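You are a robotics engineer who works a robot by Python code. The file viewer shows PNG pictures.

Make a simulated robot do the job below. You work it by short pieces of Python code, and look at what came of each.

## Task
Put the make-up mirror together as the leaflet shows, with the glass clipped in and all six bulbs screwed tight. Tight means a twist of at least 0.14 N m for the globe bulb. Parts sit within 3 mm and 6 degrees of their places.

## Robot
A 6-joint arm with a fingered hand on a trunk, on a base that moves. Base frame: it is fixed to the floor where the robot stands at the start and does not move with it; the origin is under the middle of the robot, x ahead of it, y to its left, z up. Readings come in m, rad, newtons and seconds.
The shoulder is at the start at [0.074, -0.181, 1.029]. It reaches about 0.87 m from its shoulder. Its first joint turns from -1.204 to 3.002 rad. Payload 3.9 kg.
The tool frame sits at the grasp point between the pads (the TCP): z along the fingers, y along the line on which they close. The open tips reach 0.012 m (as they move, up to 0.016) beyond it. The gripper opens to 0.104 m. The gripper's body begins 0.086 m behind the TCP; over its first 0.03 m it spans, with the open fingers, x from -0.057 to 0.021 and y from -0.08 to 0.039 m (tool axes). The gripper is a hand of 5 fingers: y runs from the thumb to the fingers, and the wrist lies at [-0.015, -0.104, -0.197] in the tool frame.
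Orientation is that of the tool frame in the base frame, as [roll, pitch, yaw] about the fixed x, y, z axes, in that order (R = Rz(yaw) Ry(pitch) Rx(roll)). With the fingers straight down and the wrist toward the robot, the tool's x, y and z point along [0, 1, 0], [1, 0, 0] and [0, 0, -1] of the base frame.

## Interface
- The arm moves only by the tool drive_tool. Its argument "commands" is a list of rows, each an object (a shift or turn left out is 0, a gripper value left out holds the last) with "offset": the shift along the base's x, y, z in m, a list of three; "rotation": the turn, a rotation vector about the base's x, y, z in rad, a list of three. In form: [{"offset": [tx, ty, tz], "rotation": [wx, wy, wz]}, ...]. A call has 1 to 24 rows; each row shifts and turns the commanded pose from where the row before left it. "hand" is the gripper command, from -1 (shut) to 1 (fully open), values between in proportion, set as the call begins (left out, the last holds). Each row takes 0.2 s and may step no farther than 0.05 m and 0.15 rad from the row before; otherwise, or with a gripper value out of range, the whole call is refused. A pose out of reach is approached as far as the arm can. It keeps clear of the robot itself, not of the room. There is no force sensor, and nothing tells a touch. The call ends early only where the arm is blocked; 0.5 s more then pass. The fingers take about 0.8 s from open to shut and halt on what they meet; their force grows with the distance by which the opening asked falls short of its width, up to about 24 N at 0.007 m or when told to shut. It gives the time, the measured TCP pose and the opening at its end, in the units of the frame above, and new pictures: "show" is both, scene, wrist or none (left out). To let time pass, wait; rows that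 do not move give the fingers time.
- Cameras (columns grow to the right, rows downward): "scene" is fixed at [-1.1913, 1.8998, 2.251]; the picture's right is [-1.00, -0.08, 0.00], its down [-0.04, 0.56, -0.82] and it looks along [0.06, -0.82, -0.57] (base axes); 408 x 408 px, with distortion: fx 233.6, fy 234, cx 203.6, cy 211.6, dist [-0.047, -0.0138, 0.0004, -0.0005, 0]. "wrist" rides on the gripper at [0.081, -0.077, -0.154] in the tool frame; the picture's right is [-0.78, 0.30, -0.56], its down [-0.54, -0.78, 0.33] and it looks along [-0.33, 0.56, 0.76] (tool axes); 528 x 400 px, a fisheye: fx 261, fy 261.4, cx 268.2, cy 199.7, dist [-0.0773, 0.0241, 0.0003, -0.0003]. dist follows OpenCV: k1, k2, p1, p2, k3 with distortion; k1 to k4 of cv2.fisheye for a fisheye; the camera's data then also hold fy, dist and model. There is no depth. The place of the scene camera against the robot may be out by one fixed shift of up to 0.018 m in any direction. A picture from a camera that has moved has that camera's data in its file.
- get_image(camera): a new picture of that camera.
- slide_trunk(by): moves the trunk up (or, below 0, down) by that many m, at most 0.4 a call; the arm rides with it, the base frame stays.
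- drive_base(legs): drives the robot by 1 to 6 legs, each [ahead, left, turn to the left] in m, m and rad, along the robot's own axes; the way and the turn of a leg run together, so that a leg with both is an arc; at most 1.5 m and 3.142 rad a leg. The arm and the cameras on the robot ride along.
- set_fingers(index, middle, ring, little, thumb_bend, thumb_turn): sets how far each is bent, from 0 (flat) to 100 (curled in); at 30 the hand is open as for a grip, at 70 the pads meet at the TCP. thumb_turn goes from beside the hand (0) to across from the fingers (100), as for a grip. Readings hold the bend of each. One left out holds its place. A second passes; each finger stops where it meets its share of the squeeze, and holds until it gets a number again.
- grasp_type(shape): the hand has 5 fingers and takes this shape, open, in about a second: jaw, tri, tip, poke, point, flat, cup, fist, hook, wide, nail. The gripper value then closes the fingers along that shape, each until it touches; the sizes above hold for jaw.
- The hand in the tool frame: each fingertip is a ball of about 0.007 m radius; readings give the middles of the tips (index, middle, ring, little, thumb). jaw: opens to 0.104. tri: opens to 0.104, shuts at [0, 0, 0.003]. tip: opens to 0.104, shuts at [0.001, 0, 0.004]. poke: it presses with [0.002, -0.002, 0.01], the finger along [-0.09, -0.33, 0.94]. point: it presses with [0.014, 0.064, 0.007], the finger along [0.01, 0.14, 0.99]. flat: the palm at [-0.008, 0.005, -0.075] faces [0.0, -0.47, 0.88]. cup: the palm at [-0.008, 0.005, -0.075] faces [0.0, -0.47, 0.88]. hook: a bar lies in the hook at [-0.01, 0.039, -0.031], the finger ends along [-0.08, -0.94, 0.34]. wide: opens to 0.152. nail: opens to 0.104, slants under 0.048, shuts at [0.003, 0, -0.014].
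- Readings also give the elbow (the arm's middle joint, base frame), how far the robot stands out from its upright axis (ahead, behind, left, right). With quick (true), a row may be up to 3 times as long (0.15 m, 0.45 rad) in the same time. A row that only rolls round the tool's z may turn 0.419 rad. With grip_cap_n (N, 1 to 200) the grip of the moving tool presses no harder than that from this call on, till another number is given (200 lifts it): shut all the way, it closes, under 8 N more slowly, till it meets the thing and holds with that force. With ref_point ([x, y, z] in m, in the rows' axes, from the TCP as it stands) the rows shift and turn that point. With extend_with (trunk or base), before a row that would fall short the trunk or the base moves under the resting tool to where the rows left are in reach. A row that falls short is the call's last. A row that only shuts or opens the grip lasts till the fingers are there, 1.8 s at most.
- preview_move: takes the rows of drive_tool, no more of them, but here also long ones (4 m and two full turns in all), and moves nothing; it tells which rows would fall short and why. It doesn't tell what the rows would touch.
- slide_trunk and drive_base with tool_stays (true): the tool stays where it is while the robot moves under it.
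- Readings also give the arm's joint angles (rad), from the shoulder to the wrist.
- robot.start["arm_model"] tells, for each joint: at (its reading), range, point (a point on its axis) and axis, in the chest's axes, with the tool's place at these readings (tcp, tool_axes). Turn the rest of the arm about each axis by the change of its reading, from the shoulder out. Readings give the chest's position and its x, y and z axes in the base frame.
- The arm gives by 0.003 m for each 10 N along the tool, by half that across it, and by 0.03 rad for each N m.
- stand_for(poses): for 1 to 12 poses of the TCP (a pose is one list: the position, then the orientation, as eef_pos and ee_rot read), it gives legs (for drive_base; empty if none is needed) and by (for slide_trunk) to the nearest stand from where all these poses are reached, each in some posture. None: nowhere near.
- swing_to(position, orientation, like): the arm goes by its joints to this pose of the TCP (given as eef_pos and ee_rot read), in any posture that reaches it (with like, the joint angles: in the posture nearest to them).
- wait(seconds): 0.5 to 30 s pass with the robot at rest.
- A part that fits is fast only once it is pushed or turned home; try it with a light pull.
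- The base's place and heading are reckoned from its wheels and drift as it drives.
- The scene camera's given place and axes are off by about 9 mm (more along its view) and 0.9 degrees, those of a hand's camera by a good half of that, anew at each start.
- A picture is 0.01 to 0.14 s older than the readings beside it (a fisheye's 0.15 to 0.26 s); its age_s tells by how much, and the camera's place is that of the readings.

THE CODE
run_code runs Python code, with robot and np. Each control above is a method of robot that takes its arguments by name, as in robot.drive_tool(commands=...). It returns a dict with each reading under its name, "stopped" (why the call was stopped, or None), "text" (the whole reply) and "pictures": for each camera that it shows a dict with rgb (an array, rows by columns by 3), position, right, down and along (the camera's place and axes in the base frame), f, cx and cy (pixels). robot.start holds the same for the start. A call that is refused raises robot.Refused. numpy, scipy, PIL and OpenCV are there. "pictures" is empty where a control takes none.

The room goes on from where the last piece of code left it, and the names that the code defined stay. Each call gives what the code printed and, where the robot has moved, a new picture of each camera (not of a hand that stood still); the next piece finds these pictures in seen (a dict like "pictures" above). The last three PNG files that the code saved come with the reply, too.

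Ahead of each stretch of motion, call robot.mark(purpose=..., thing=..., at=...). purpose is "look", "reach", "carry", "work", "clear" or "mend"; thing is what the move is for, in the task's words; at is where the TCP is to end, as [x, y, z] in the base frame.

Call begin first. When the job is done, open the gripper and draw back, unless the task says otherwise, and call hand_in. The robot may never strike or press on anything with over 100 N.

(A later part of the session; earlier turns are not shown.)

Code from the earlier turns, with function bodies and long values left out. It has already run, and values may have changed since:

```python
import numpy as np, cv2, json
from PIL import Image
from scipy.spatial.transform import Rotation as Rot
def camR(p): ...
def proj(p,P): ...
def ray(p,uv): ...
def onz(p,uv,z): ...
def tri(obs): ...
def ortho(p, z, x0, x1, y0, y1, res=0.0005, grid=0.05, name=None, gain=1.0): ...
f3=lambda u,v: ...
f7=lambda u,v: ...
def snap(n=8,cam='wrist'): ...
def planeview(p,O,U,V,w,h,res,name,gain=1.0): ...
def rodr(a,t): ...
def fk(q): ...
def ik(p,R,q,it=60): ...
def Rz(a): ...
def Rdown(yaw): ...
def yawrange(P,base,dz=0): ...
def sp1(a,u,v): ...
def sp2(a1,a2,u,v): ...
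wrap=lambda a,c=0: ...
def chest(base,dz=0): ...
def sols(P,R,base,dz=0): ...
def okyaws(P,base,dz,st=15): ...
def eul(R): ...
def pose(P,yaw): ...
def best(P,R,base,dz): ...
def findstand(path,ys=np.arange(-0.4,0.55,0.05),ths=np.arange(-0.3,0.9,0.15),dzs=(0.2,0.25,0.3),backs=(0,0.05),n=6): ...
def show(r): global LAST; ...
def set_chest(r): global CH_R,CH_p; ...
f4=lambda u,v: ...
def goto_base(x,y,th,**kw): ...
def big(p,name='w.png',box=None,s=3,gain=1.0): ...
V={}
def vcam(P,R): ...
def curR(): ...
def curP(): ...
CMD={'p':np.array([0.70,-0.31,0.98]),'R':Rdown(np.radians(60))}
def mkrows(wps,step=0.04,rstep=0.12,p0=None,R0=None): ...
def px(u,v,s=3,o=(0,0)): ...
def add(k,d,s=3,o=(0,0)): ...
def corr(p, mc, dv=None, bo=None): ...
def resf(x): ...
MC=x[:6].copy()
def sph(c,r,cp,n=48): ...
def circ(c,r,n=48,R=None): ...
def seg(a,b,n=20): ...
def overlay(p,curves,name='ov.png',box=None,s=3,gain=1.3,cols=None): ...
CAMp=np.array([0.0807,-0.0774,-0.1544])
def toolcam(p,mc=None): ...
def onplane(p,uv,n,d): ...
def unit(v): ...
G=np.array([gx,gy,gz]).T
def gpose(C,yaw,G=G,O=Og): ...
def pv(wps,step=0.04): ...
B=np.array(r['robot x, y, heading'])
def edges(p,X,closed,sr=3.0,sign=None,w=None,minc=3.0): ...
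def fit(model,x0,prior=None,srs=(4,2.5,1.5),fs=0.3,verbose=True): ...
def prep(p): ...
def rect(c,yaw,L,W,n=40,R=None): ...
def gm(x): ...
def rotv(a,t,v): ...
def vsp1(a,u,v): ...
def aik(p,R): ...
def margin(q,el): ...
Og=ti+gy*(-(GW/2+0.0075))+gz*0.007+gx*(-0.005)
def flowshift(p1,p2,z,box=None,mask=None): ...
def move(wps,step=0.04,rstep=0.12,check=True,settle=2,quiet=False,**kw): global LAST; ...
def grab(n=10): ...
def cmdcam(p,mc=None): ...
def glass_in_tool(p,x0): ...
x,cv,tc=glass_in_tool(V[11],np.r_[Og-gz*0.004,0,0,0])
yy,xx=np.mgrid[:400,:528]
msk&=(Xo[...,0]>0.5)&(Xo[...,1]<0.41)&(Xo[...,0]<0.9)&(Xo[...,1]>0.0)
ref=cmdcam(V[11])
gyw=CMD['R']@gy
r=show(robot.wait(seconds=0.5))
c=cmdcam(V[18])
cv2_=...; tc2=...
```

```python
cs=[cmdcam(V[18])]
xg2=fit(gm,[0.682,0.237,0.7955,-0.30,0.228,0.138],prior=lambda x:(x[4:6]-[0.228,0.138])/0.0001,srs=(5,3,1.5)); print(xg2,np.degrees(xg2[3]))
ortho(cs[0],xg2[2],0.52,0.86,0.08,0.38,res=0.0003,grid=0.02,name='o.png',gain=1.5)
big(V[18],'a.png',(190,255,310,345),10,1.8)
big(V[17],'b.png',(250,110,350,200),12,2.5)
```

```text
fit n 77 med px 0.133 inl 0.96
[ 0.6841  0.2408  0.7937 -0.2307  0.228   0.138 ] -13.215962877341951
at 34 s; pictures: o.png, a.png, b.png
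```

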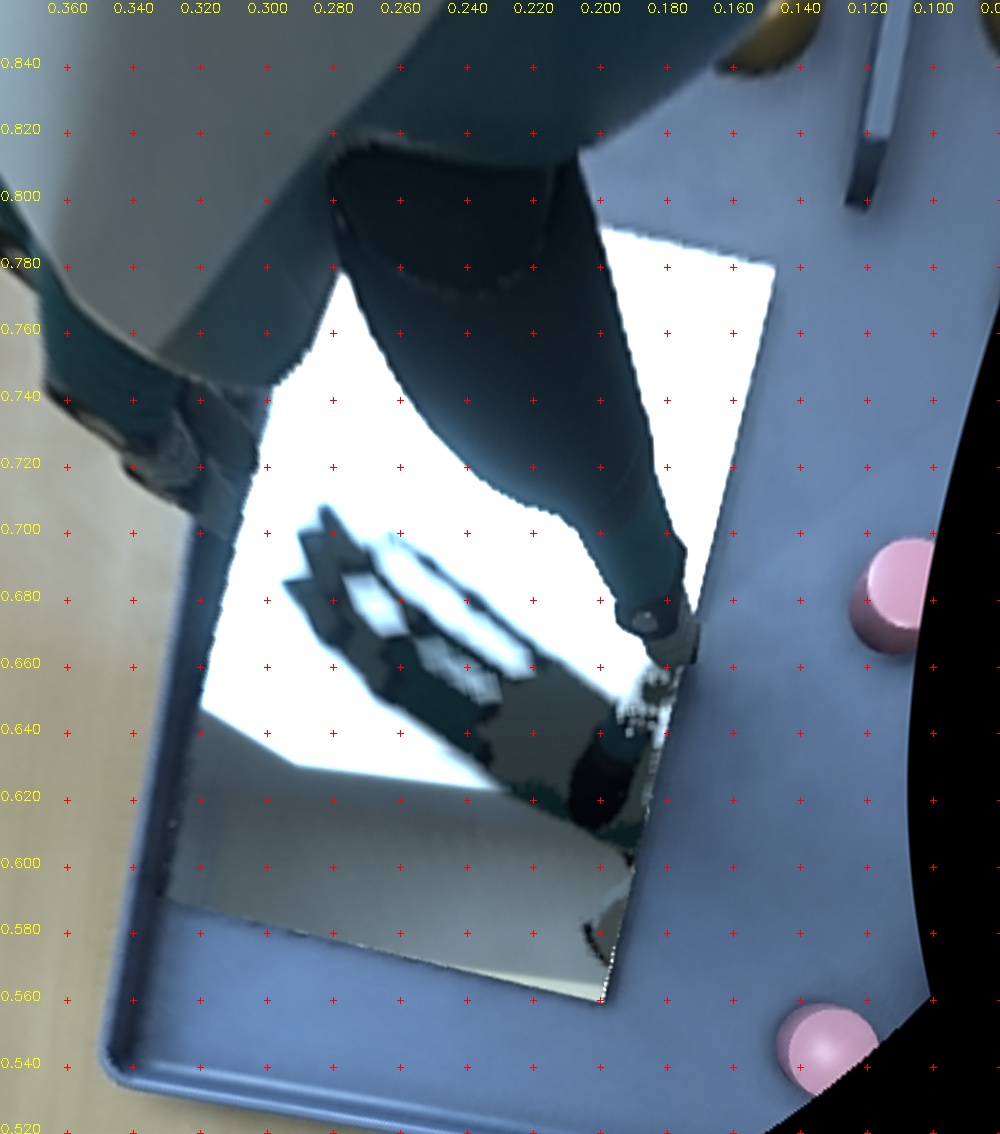

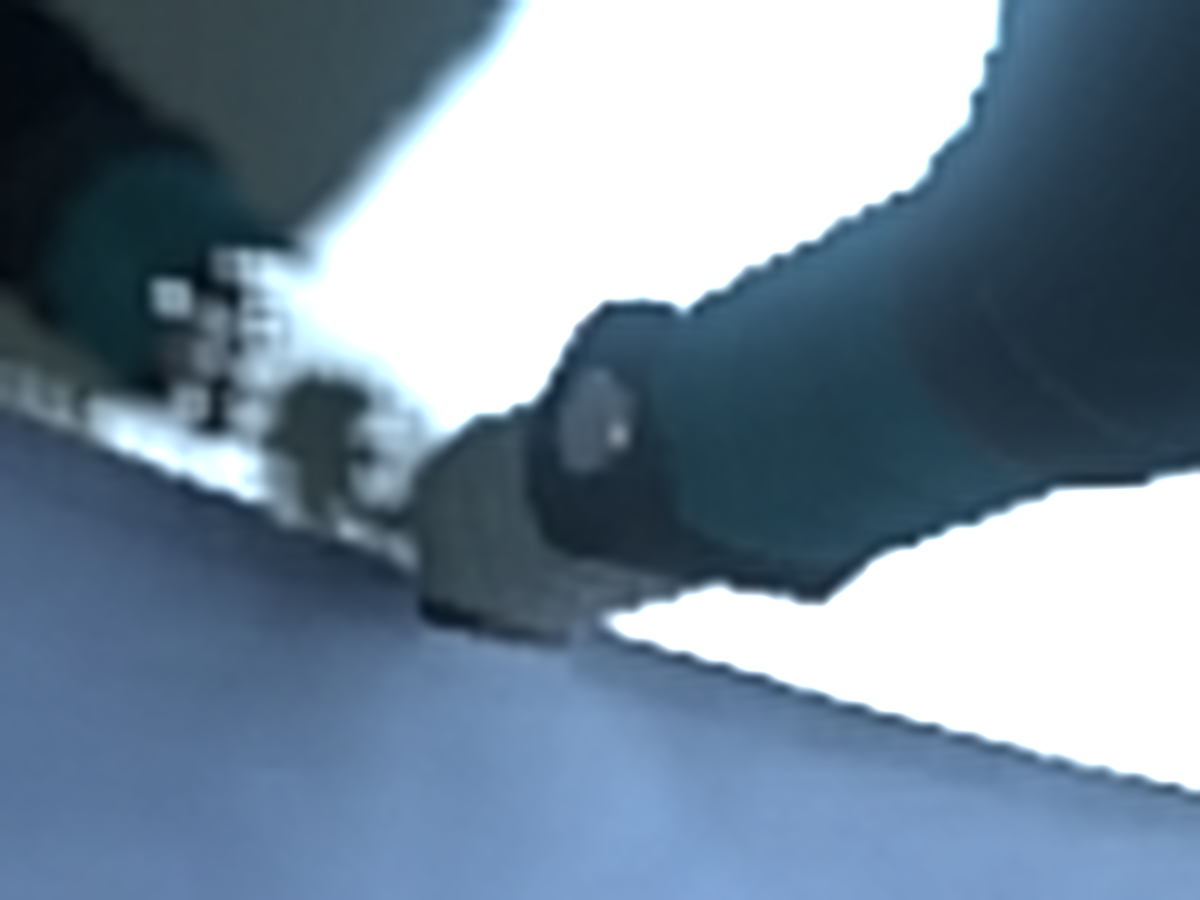

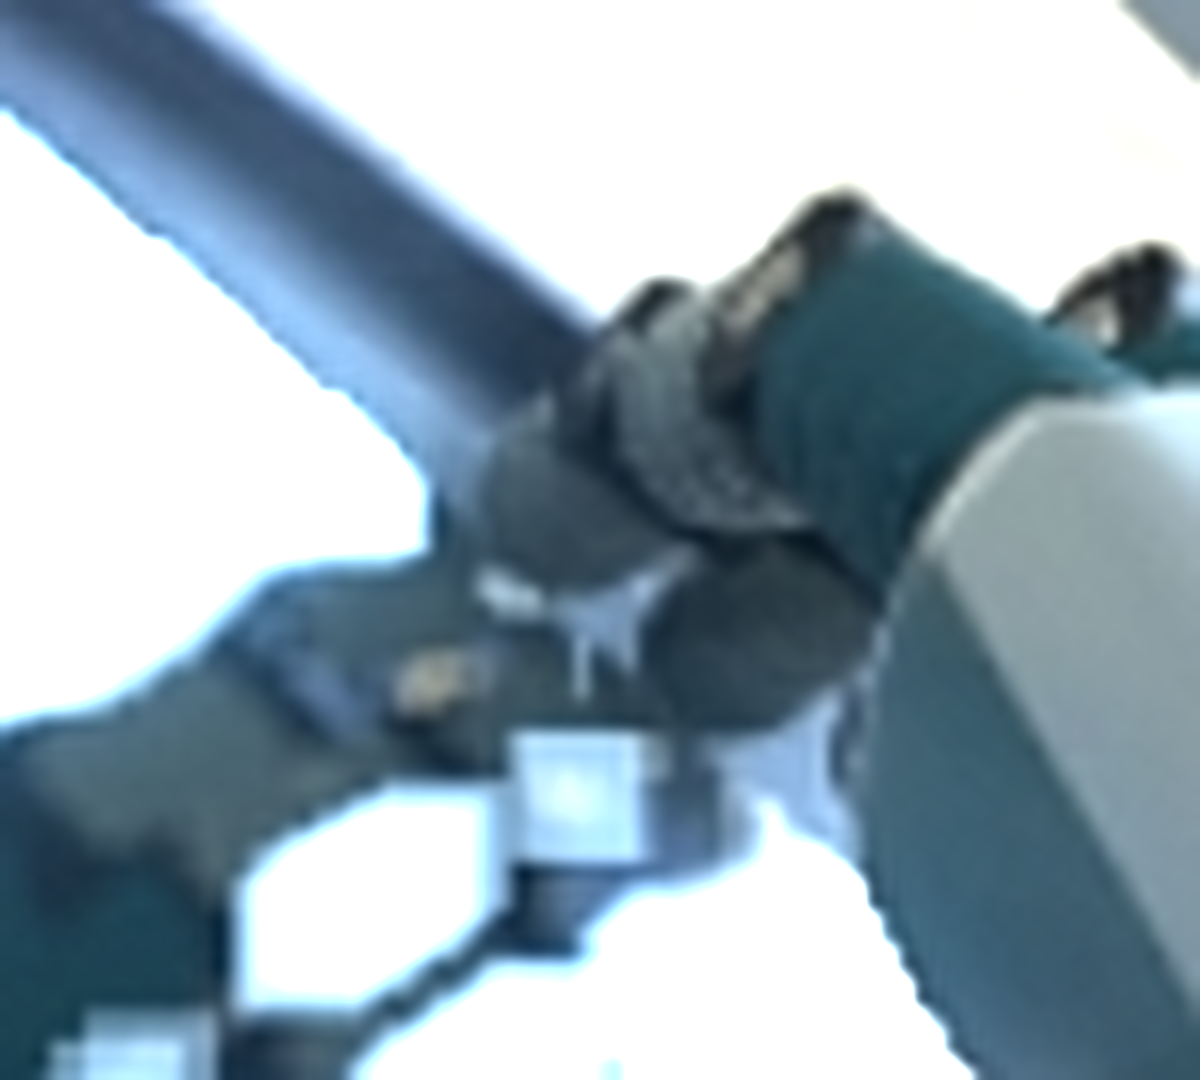

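```python
robot.mark(purpose='mend',thing='glass',at=list(map(float,CMD['p']-gyw*0.018)))
p0=CMD['p'].copy()
move([(p0-[0,0,0.002],None),(p0-[0,0,0.002]-gyw*0.019,None,0.004)]); print(np.array(LAST['fingertips'])[[0,1,4]])
V[19]=grab(); cs=[cmdcam(V[19])]
ortho(cs[0],xg2[2],0.52,0.86,0.08,0.38,res=0.0003,grid=0.02,name='o.png',gain=1.5)
```

```text
t 35.8 pos [0.6719 0.2058 0.798 ] err [-1.  -0.4  6.3] rot [-1.4 -4.7 -2.6] gap 0.0962 q [ 0.36 -0.1   1.32  0.22 -1.17 -0.79]
[[ 0.0053  0.0816 -0.0139]
 [-0.0127  0.082  -0.0132]
 [ 0.0025 -0.0282  0.006 ]]
at 36 s; pictures: scene, wrist, o.png
```

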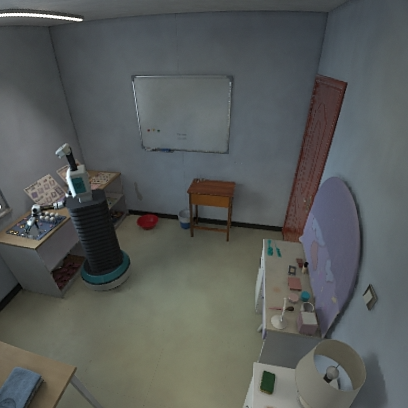

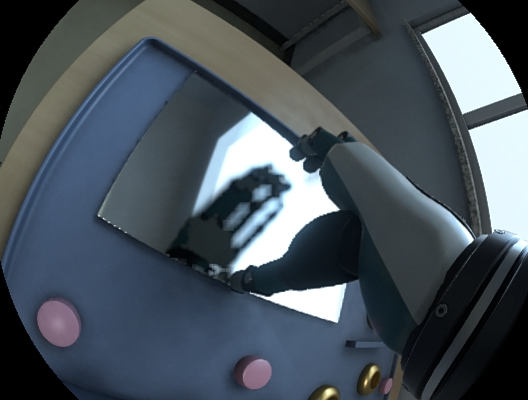

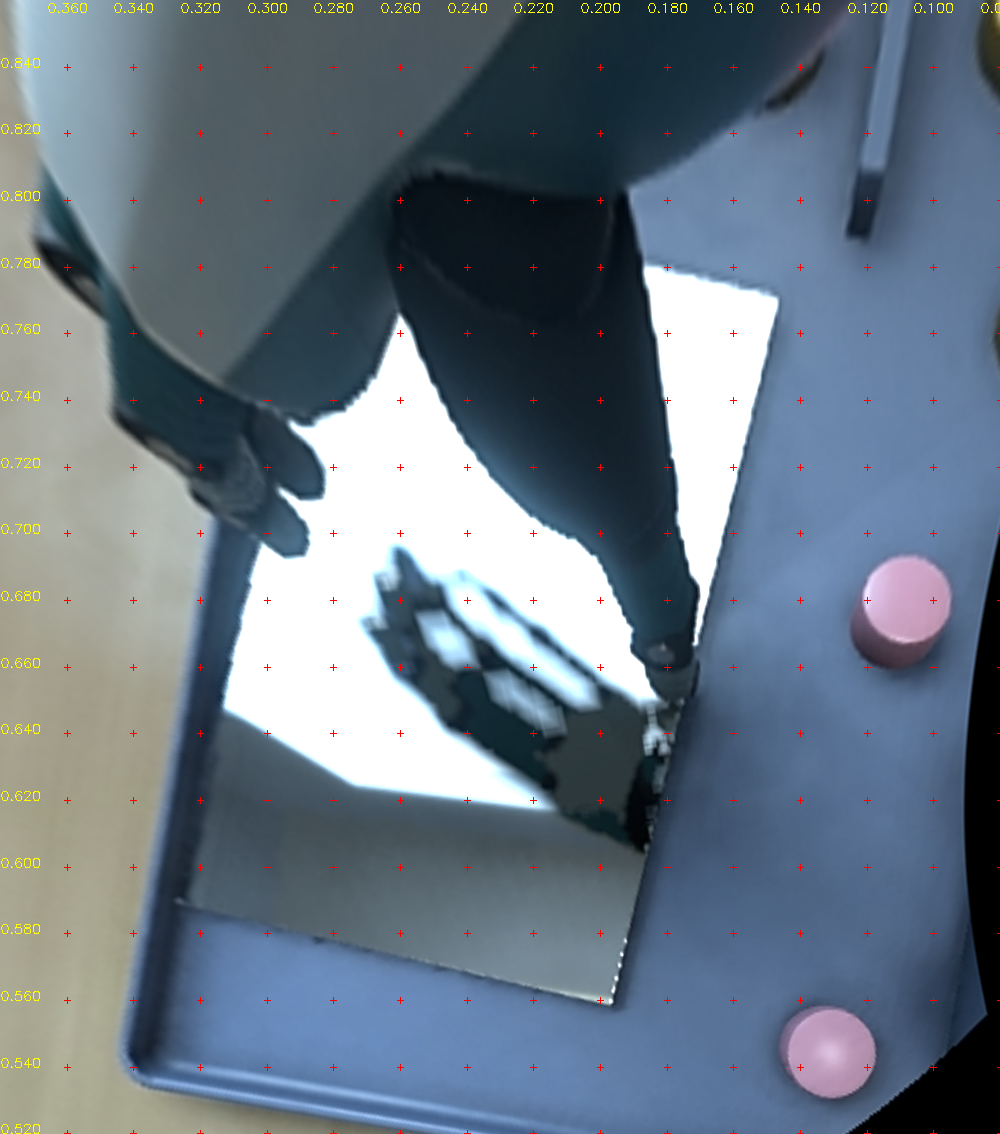

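```python
move([(CMD['p']+[0,0,0.022],None,0.008)],settle=0)
r=show(robot.set_fingers(thumb_bend=9,thumb_turn=100)); print(np.array(r['fingertips']))
V[20]=grab()
ims=[overlay(toolcam(V[k]),[sph(t,0.007,CAMp) for t in V[k]['tips']],None,(262,125,337,215),6,2) for k in (4,11,20)]
ims2=[overlay(toolcam(V[k]),[sph(t,0.007,CAMp) for t in V[k]['tips']],None,(205,280,280,370),6,2) for k in (4,11,18)]
Image.fromarray(np.vstack([np.hstack(ims),np.hstack(ims2)])).save('a.png')
```

```text
t 36.9 pos [0.6724 0.2058 0.8146] err [-0.5 -0.4  0.9] rot [ 0.2  0.1 -0.6] gap 0.0909 q [ 0.36 -0.1   1.38  0.21 -1.22 -0.78]
t 38.0 stopped None pos [0.6734 0.2049 0.8153] rot [-3.08   0.119  2.819] gap 0.1379 q [ 0.36 -0.1   0.    1.38  0.21 -1.22 -0.78] bend [15.0, 16.0, 13.0, 0.0, 15.0, 99.0]
[[ 0.0053  0.0816 -0.0139]
 [-0.0127  0.082  -0.0132]
 [-0.027   0.084  -0.0175]
 [-0.0466  0.0778 -0.0384]
 [ 0.0023 -0.0709 -0.0033]]
at 38 s; pictures: scene, wrist, a.png
```

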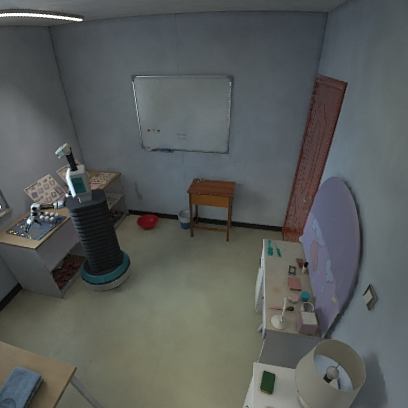

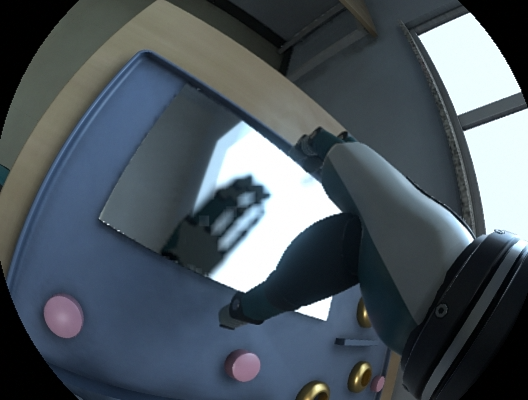

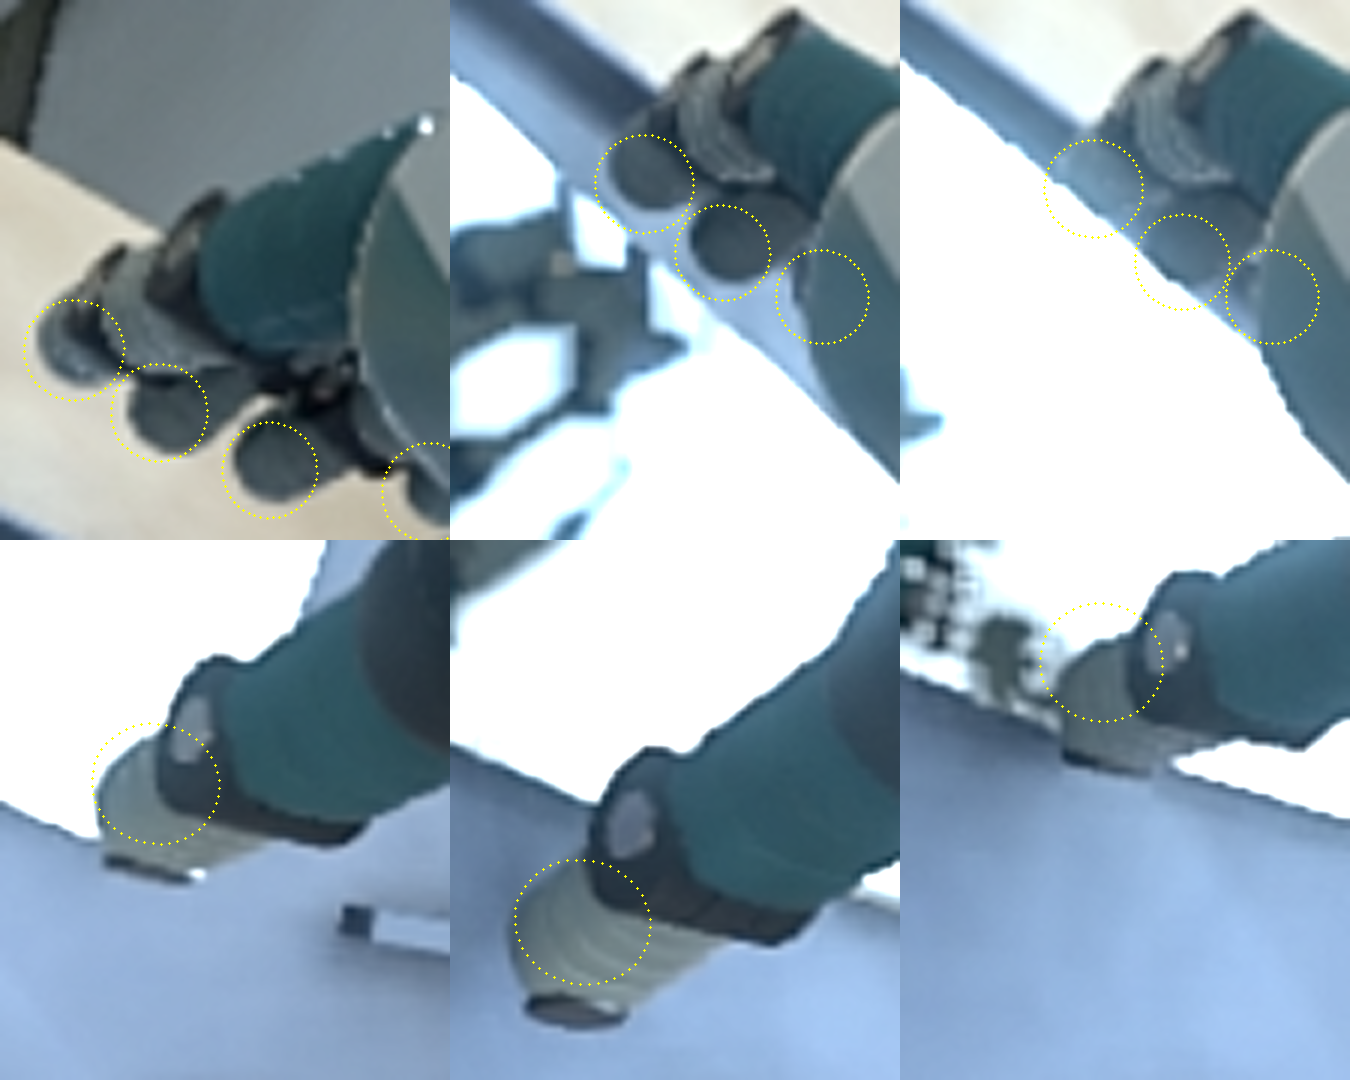

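```python
MC=MC+np.array([-0.00065,0.0006,0.0055,0,0,0]); print(MC)
cs=[cmdcam(V[20])]
xg2=fit(gm,[0.683,0.243,0.790,-0.23,0.228,0.138],prior=lambda x:(x[4:6]-[0.228,0.138])/0.0001,srs=(5,3,1.5)); print(xg2,np.degrees(xg2[3]))
ti=np.array([0.0057,0.0819,-0.0144]); tm=np.array([-0.0112,0.0828,-0.0135])
def gframe(roll,pitch=0.058,yawoff=0.04):
    gz=unit([pitch,roll,1]); gy=np.array([yawoff,1,0.]); gy=unit(gy-gz*(gy@gz)); return np.array([np.cross(gy,gz),gy,gz]).T
G=gframe(0.098); FM=(ti+tm)/2
def fpose(F,yaw,G):  # pose that puts the point between index and middle ball centres at F
    R=Rdown(np.radians(yaw))@G.T; return np.array(F)-R@FM,R
yawg=90+np.degrees(xg2[3]); ey=np.array([np.cos(np.radians(yawg)),np.sin(np.radians(yawg)),0])
F=xg2[:3]+ey*0.047; F[2]=0.7947-0.0007
P,R=fpose(F,yawg,G); print(P,curP(),P+R@np.array([0.001,-0.075,-0.006]))
robot.mark(purpose='mend',thing='glass',at=list(map(float,P-ey*0.013)))
move([(P+[0,0,0.004],R,0.008),(P-[0,0,0.003],R,0.004)],settle=0)
move([(P-[0,0,0.003]-ey*0.015,R,0.004)])
V[21]=grab(); cs=[cmdcam(V[21])]
ortho(cs[0],xg2[2],0.52,0.86,0.08,0.38,res=0.0003,grid=0.02,name='o.png',gain=1.5)
```

```text
[ 0.005   0.0038  0.0069  0.0097  0.0001 -0.    ]
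fit n 80 med px 0.132 inl 0.94
[ 0.6887  0.2411  0.7894 -0.2314  0.2279  0.1381] -13.257246661600453
[0.6752 0.2071 0.788 ] [0.6734 0.2049 0.8153] [0.6541 0.1361 0.8012]
t 39.4 pos [0.6756 0.2062 0.7889] err [ 0.4 -0.9  3.9] rot [ 8.8 -5.9 -1.1] gap 0.1409 q [ 0.42 -0.07  1.22  0.3  -1.2  -0.84]
t 40.6 pos [0.6721 0.1932 0.7877] err [0.3 0.7 2.7] rot [ 8.8 -5.9 -1.1] gap 0.1411 q [ 0.39 -0.05  1.27  0.32 -1.22 -0.84]
at 41 s; pictures: scene, wrist, o.png
```

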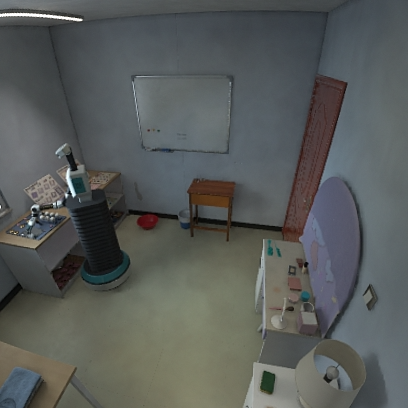

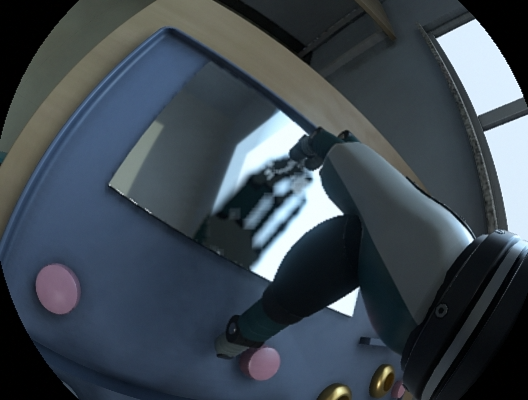

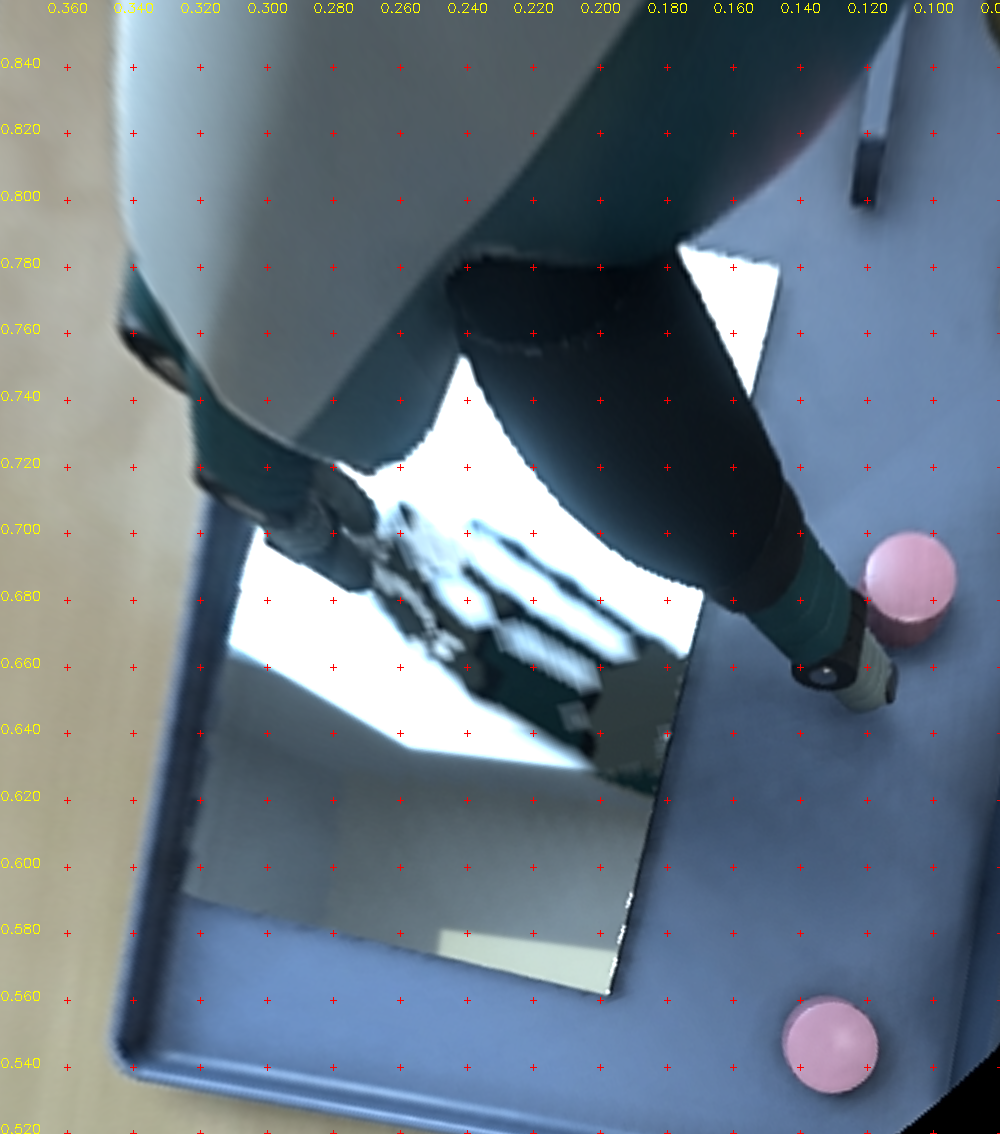

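```python
er=xg2[:3]-ey*0.069; print(er)
robot.mark(purpose='reach',thing='glass',at=list(map(float,er)))
move([(CMD['p']+[0,0,0.015],None,0.015),(np.r_[er[:2]+ey[:2]*0.012,0.835],yawg,0.02)],settle=0)
r=show(robot.grasp_type(shape='nail')); print(np.array(r['fingertips']))
r=move([(np.r_[er[:2]+ey[:2]*0.005,0.815],yawg,0.005)],hand=-0.6,settle=3); print(np.array(r['fingertips']),r['bend'])
V[22]=grab(); tc=prep(toolcam(V[22]))
overlay(tc,[sph(t,0.007,tc['position']) for t in V[22]['tips']],box=(200,130,400,330),s=6,gain=1.8)
```

```text
[0.6729 0.174  0.7894]
t 41.8 pos [0.6751 0.184  0.8358] err [-0.5 -1.7  0.8] rot [-3.2 -2.3  0.8] gap 0.1413 q [ 0.38  0.03  1.44  0.49 -1.36 -0.82]
t 42.7 stopped None pos [0.6752 0.1841 0.8358] rot [-3.139  0.003  2.911] gap 0.0975 q [ 0.38  0.03  0.    1.44  0.49 -1.36 -0.82] bend [30.0, 92.0, 93.0, 92.0, 29.0, 97.0]
[[-0.0002  0.0604  0.0028]
 [-0.0091 -0.0036 -0.0469]
 [-0.0256 -0.0069 -0.0528]
 [-0.0375 -0.0082 -0.0565]
 [-0.0004 -0.0597  0.0012]]
t 44.9 pos [0.6748 0.1793 0.8158] err [0.8 0.5 0.8] rot [-5.2 -1.9  0.8] gap 0.0197 q [ 0.36  0.04  1.39  0.51 -1.31 -0.85]
[[ 0.0031  0.0172 -0.0125]
 [-0.0087 -0.004  -0.0469]
 [-0.0245 -0.0068 -0.0547]
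 [-0.0373 -0.0086 -0.0618]
 [ 0.0027 -0.0181 -0.0147]] [72.0, 93.0, 95.0, 96.0, 50.0, 100.0]
at 45 s; pictures: scene, wrist, ov.png
```

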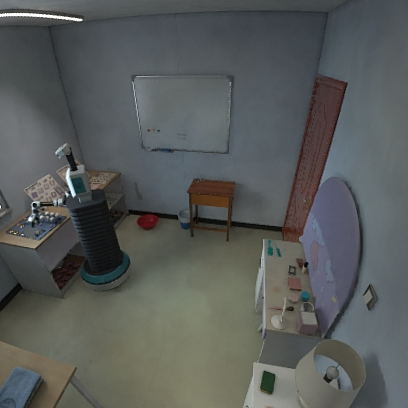

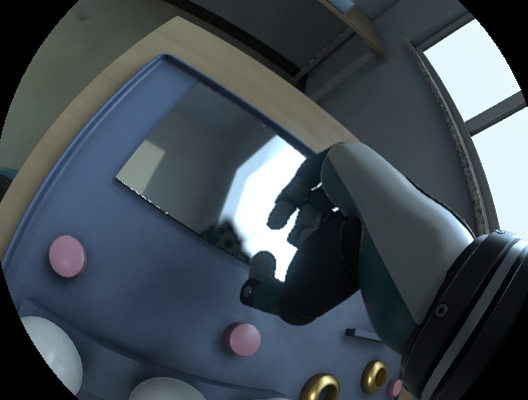

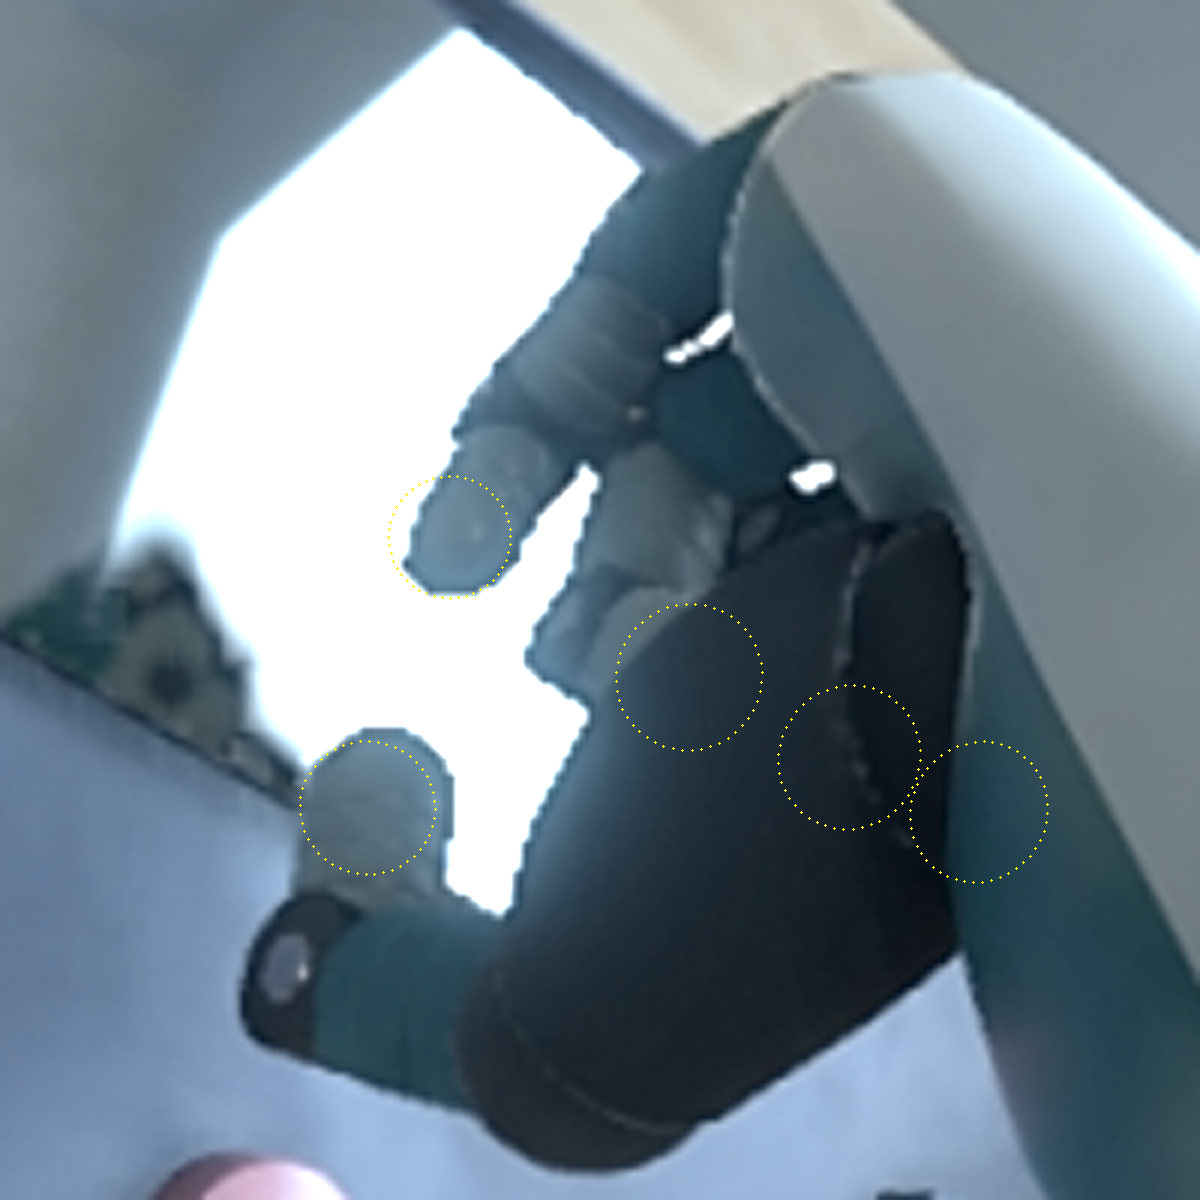

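```python
o=(200,130)
for x_ in (0.011,0.013): print('IP',onplane(tc,[px(285,968,6,o)],[1,0,0],x_))
print('tip',onplane(tc,[px(378,800,6,o)],[1,0,0],0.0027))
cs=[cmdcam(V[22])]
xg2=fit(gm,xg2,prior=lambda x:(x[4:6]-[0.228,0.138])/0.0001,srs=(4,2,1.5)); print(xg2,np.degrees(xg2[3]))
ortho(cs[0],xg2[2],0.52,0.86,0.08,0.38,res=0.0003,grid=0.02,name='o.png',gain=1.7)
def arcP(b,piv,e,rho): return piv-e*rho*np.cos(b)+np.array([0,0,rho*np.sin(b)])
e80=np.array([np.cos(np.radians(80)),np.sin(np.radians(80)),0]); piv=np.array([0.701,0.313,0.785])
w=[(arcP(b,piv,e80,0.14)+e80*0.016+[0,0,-0.003],80) for b in np.radians([0,20,40,60,80,95])]+[(piv+[0,0,0.2],80)]
print(pv(w,0.05))
for b_ in [B,(0.145,0.15,0.52),(0.15,0.2,0.45),(0.15,0.25,0.4)]:
    print(b_,[(lambda s:None if s[1] is None else (round(s[0],2),np.round(s[1][[0,1,3,5]],2).tolist()))(best(p_,Rdown(np.radians(y_)),b_,0)) for p_,y_ in w[::3]])
```

```text
IP [[ 0.011  -0.041  -0.0262]]
IP [[ 0.013  -0.0421 -0.0303]]
tip [[ 0.0027 -0.0175 -0.0164]]
fit n 63 med px 0.155 inl 0.73
[ 0.6886  0.2399  0.7913 -0.233   0.228   0.138 ] -13.350087864175007
every row is in reach
[0.1342 0.064  0.517 ] [(np.float64(0.24), [0.43, 0.04, 1.18, -1.22]), (np.float64(0.16), [0.59, -0.08, 1.32, -1.45]), (np.float64(0.13), [0.77, -0.17, 1.25, -1.54])]
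(0.145, 0.15, 0.52) [(np.float64(0.36), [0.26, 0.22, 1.4, -1.27]), (np.float64(0.29), [0.42, 0.09, 1.58, -1.55]), (np.float64(0.23), [0.6, -0.02, 1.57, -1.7])]
(0.15, 0.2, 0.45) [(np.float64(0.39), [0.25, 0.25, 1.42, -1.31]), (np.float64(0.31), [0.39, 0.13, 1.63, -1.59]), (np.float64(0.24), [0.57, 0.0, 1.63, -1.75])]
(0.15, 0.25, 0.4) [(np.float64(0.45), [0.24, 0.31, 1.4, -1.33]), (np.float64(0.38), [0.37, 0.2, 1.65, -1.61]), (np.float64(0.22), [0.54, 0.07, 1.68, -1.79])]
at 45 s; pictures: scene, wrist, o.png
```

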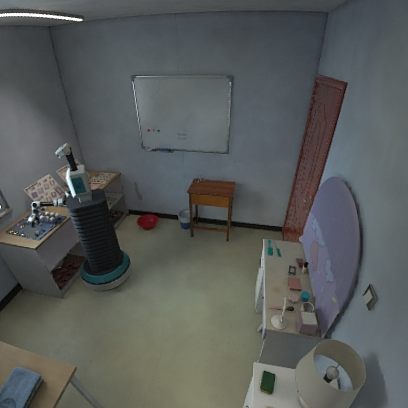

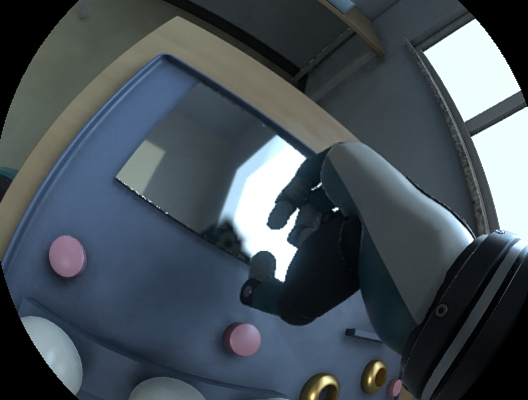

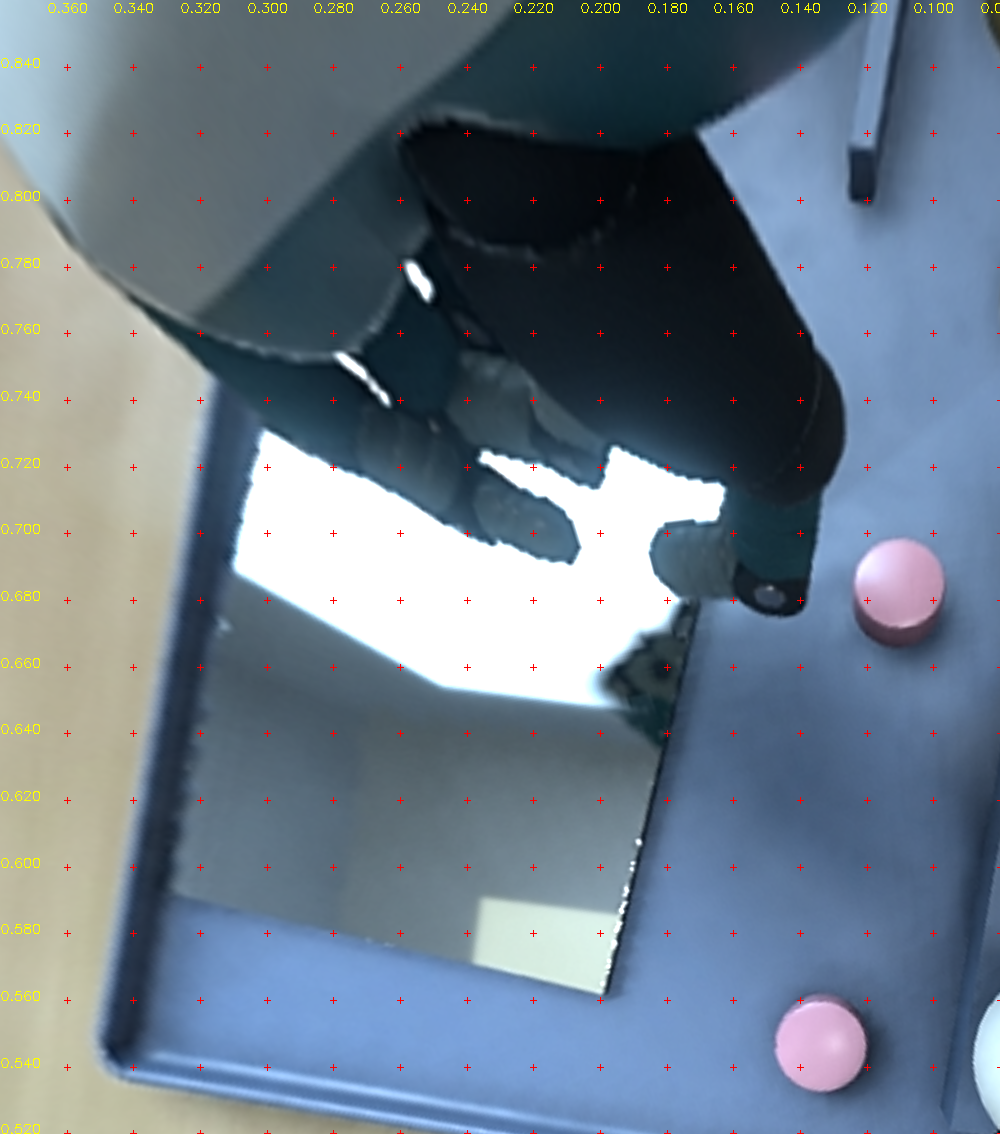

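```python
r=show(robot.set_fingers(index=0,middle=0)); print(np.array(r['fingertips']))
TH=np.array([0.0029,-0.0178,-0.0150])
YW=79.0; RS=Rdown(np.radians(YW))@Rot.from_rotvec([-0.04,0,0]).as_matrix()
if (RS@[0,1,0])[2]<0: RS=Rdown(np.radians(YW))@Rot.from_rotvec([0.04,0,0]).as_matrix()
print(RS@[0,1,0])
eY=np.array([np.cos(np.radians(YW)),np.sin(np.radians(YW)),0])
ey=np.array([np.cos(xg2[3]+np.pi/2),np.sin(xg2[3]+np.pi/2),0]); er=xg2[:3]-ey*0.069
def thp(c,R=None): return np.array(c)-(RS if R is None else R)@TH
c0=er-eY*0.012; c0[2]=0.7995
move([(thp(c0+[0,0,0.012]),RS,0.01),(thp(c0),RS,0.006)]); print(np.array(LAST['fingertips']))
V[23]=grab(); ref=cmdcam(V[23])
def tmask(c,hand_u=285):
    X=onz(c,np.c_[xx.ravel(),yy.ravel()],0.785).reshape(400,528,3)
    m=(np.hypot(xx-268,yy-200)<255)&(xx<hand_u)&(X[...,0]>0.49)&(X[...,1]<0.42)&(X[...,0]<0.9)&(X[...,1]>0.10)&(yy>8)&(yy<390)
    m[240:345,230:]=False; m[100:200,270:]=False
    m&=~((X[...,0]>0.55)&(X[...,1]>0.16)&(X[...,1]<0.325))
    return m
msk=tmask(ref)
def seen(p):
    c=cmdcam(p); s=flowshift(ref,c,0.786,mask=msk); th=ref['cp']+ref['cR']@TH-ref['position']
    print('cmd',np.round(1000*(c['position']-ref['position']),2),'seen cam',np.round(1000*s[:6],2),'thumb',np.round(1000*(s[:3]+np.cross(s[3:6],th)),2))
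move([(thp(c0-[0,0,0.006]),RS,0.002)]); print(np.array(LAST['fingertips'])[4]); V[24]=grab(); seen(V[24])
tc=prep(toolcam(V[24])); overlay(tc,[sph(t,0.007,tc['position']) for t in V[24]['tips']],box=(180,110,400,330),s=6,gain=1.8)
```

```text
t 46.2 stopped None pos [0.6747 0.1794 0.8158] rot [-3.137  0.003  2.911] gap 0.0533 q [ 0.36  0.04  0.    1.39  0.51 -1.31 -0.85] bend [41.0, 75.0, 95.0, 96.0, 47.0, 100.0]
[[ 0.0081  0.0489 -0.0043]
 [-0.01    0.0105 -0.0193]
 [-0.0245 -0.0068 -0.0547]
 [-0.0373 -0.0086 -0.0618]
 [ 0.0027 -0.0181 -0.0147]]
[0.1907 0.9808 0.04  ]
t 48.0 pos [0.676  0.1779 0.7868] err [-0.7 -0.5  1.6] rot [-0.2  1.1  1.4] gap 0.0933 q [ 0.38  0.07  1.28  0.61 -1.22 -0.96]
[[ 0.0116  0.0898 -0.0201]
 [-0.0097  0.0733 -0.0084]
 [-0.0245 -0.0068 -0.0547]
 [-0.0373 -0.0086 -0.0618]
 [ 0.0027 -0.0181 -0.0147]]
t 49.5 pos [0.6764 0.1785 0.7802] err [-0.3  0.1  1. ] rot [-0.2  1.1  1.4] gap 0.1029 q [ 0.38  0.07  1.25  0.61 -1.2  -0.97]
[ 0.0027 -0.0181 -0.0147]
cmd [ 0.  0. -6.] seen cam [ 0.42 -1.68 -6.82  4.04  1.66  0.99] thumb [ 0.15 -1.06 -6.76]
at 50 s; pictures: scene, wrist, ov.png
```

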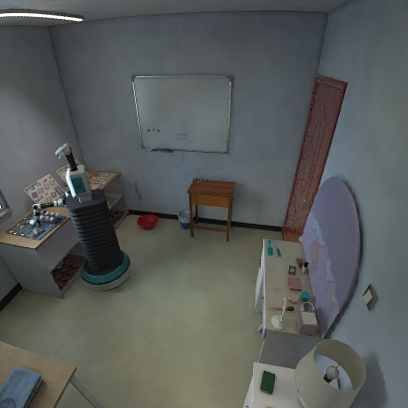

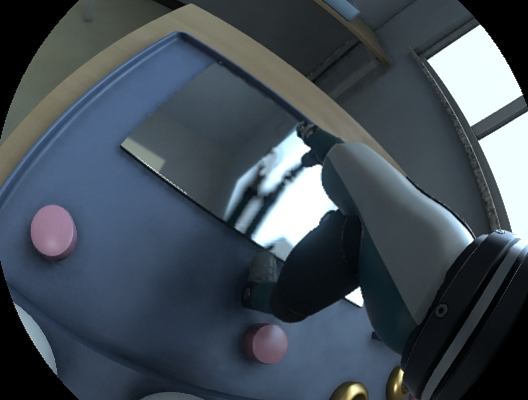

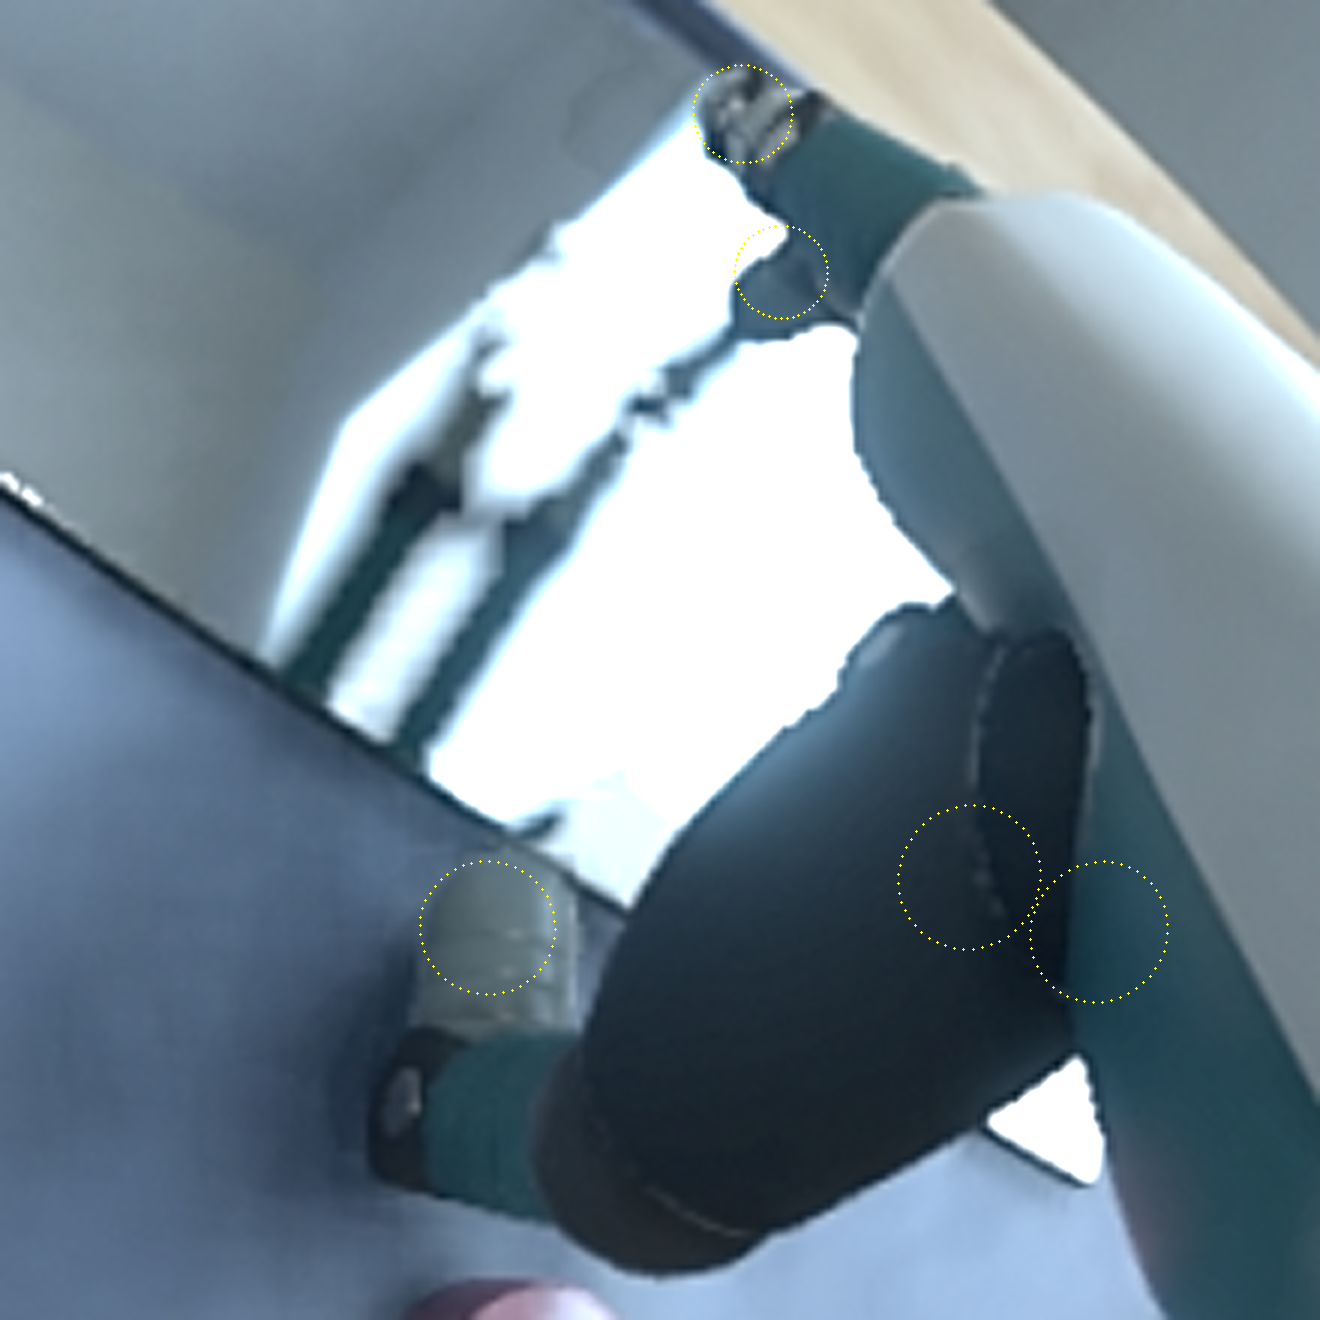

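```python
print(np.array(LAST['fingertips']))
r=show(robot.set_fingers(middle=0)); print(np.array(r['fingertips']))
V[25]=grab(); seen(V[25])
move([(thp(c0-[0,0,0.008]),RS,0.002)]); print(np.array(LAST['fingertips'])[[0,1,4]]); V[26]=grab(); seen(V[26])
tc=prep(toolcam(V[26])); overlay(tc,[sph(t,0.007,tc['position']) for t in V[26]['tips']],box=(180,110,400,330),s=6,gain=1.8)
```

```text
[[ 0.0122  0.0999 -0.0267]
 [-0.01    0.0964 -0.0113]
 [-0.0245 -0.0068 -0.0547]
 [-0.0373 -0.0086 -0.0618]
 [ 0.0027 -0.0181 -0.0147]]
t 50.9 stopped None pos [0.6764 0.1785 0.7804] rot [ 3.102 -0.001  2.951] gap 0.1001 q [ 0.38  0.07  0.    1.25  0.61 -1.2  -0.97] bend [1.0, 0.0, 95.0, 96.0, 50.0, 100.0]
[[ 0.0124  0.0961 -0.0247]
 [-0.0112  0.107  -0.0199]
 [-0.0245 -0.0068 -0.0547]
 [-0.0373 -0.0086 -0.0618]
 [ 0.0027 -0.0181 -0.0147]]
Traceback (most recent call last):
  File "code48", line 4, in <module>
    V[25]=grab(); seen(V[25])
                  ~~~~^^^^^^^
TypeError: 'dict' object is not callable
at 51 s; pictures: scene, wrist
```

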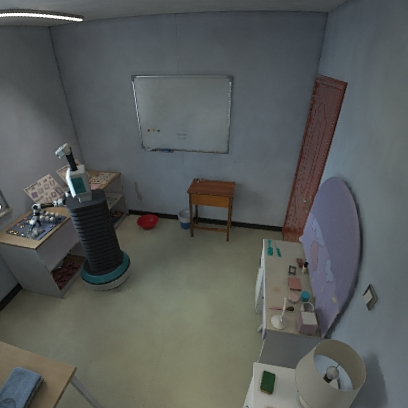

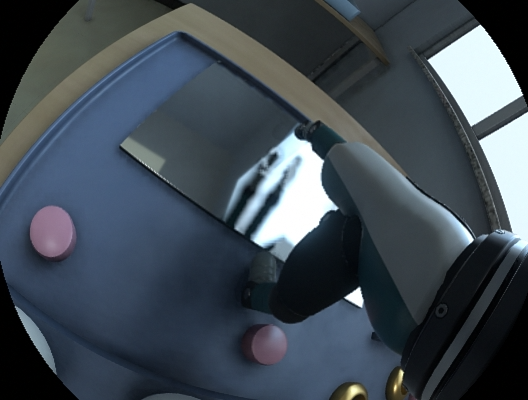

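```python
def moved(p):
    c=cmdcam(p); s=flowshift(ref,c,0.786,mask=msk); th=ref['cp']+ref['cR']@TH-ref['position']
    print('cmd',np.round(1000*(c['position']-ref['position']),2),'seen cam',np.round(1000*s[:6],2),'thumb',np.round(1000*(s[:3]+np.cross(s[3:6],th)),2))
moved(V[25])
move([(thp(c0-[0,0,0.0085]),RS,0.003)]); print(np.array(LAST['fingertips'])[[0,1,4]]); V[26]=grab(); moved(V[26])
```

```text
cmd [ 0.  0. -6.] seen cam [ 0.8  -0.55 -6.47  0.47  1.98  1.31] thumb [ 0.47 -0.38 -6.61]
t 51.8 pos [0.6774 0.1768 0.7773] err [ 0.7 -1.6  0.6] rot [-3.3  0.7 -0.6] gap 0.0992 q [ 0.38  0.07  1.24  0.61 -1.2  -0.98]
[[ 0.0124  0.0961 -0.0247]
 [-0.0109  0.1066 -0.0199]
 [ 0.0027 -0.0181 -0.0147]]
cmd [ 0.   0.  -8.5] seen cam [ 1.06 -1.12 -9.18  1.43  3.12  1.59] thumb [ 0.57 -0.8  -9.36]
at 52 s; pictures: scene, wrist
```

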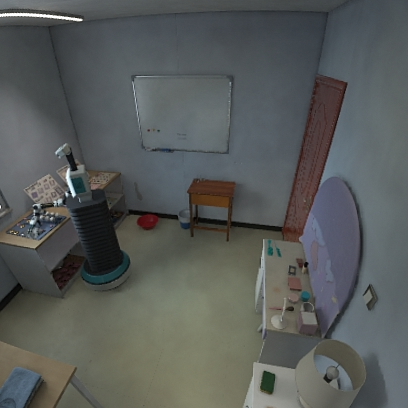

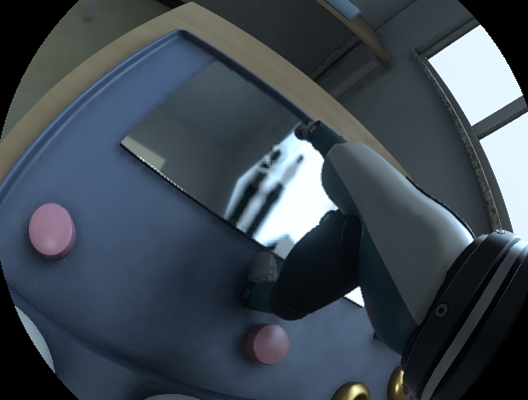

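```python
def strip(ps,box,s=7,gain=2.2,name='a.png',cols=None):
    ims=[overlay(p,[],None,box,s,gain) for p in ps]
    for im in ims:
        for u in range((box[0]//10+1)*10,box[2],10):
            for v in range((box[1]//10+1)*10,box[3],10): cv2.circle(im,(int((u-box[0]+.5)*s),int((v-box[1]+.5)*s)),1,(255,0,0),-1)
    Image.fromarray(np.hstack(ims)).save(name)
strip([V[23],V[25],V[26]],(225,225,300,330))
```

```text
at 52 s; pictures: a.png
```

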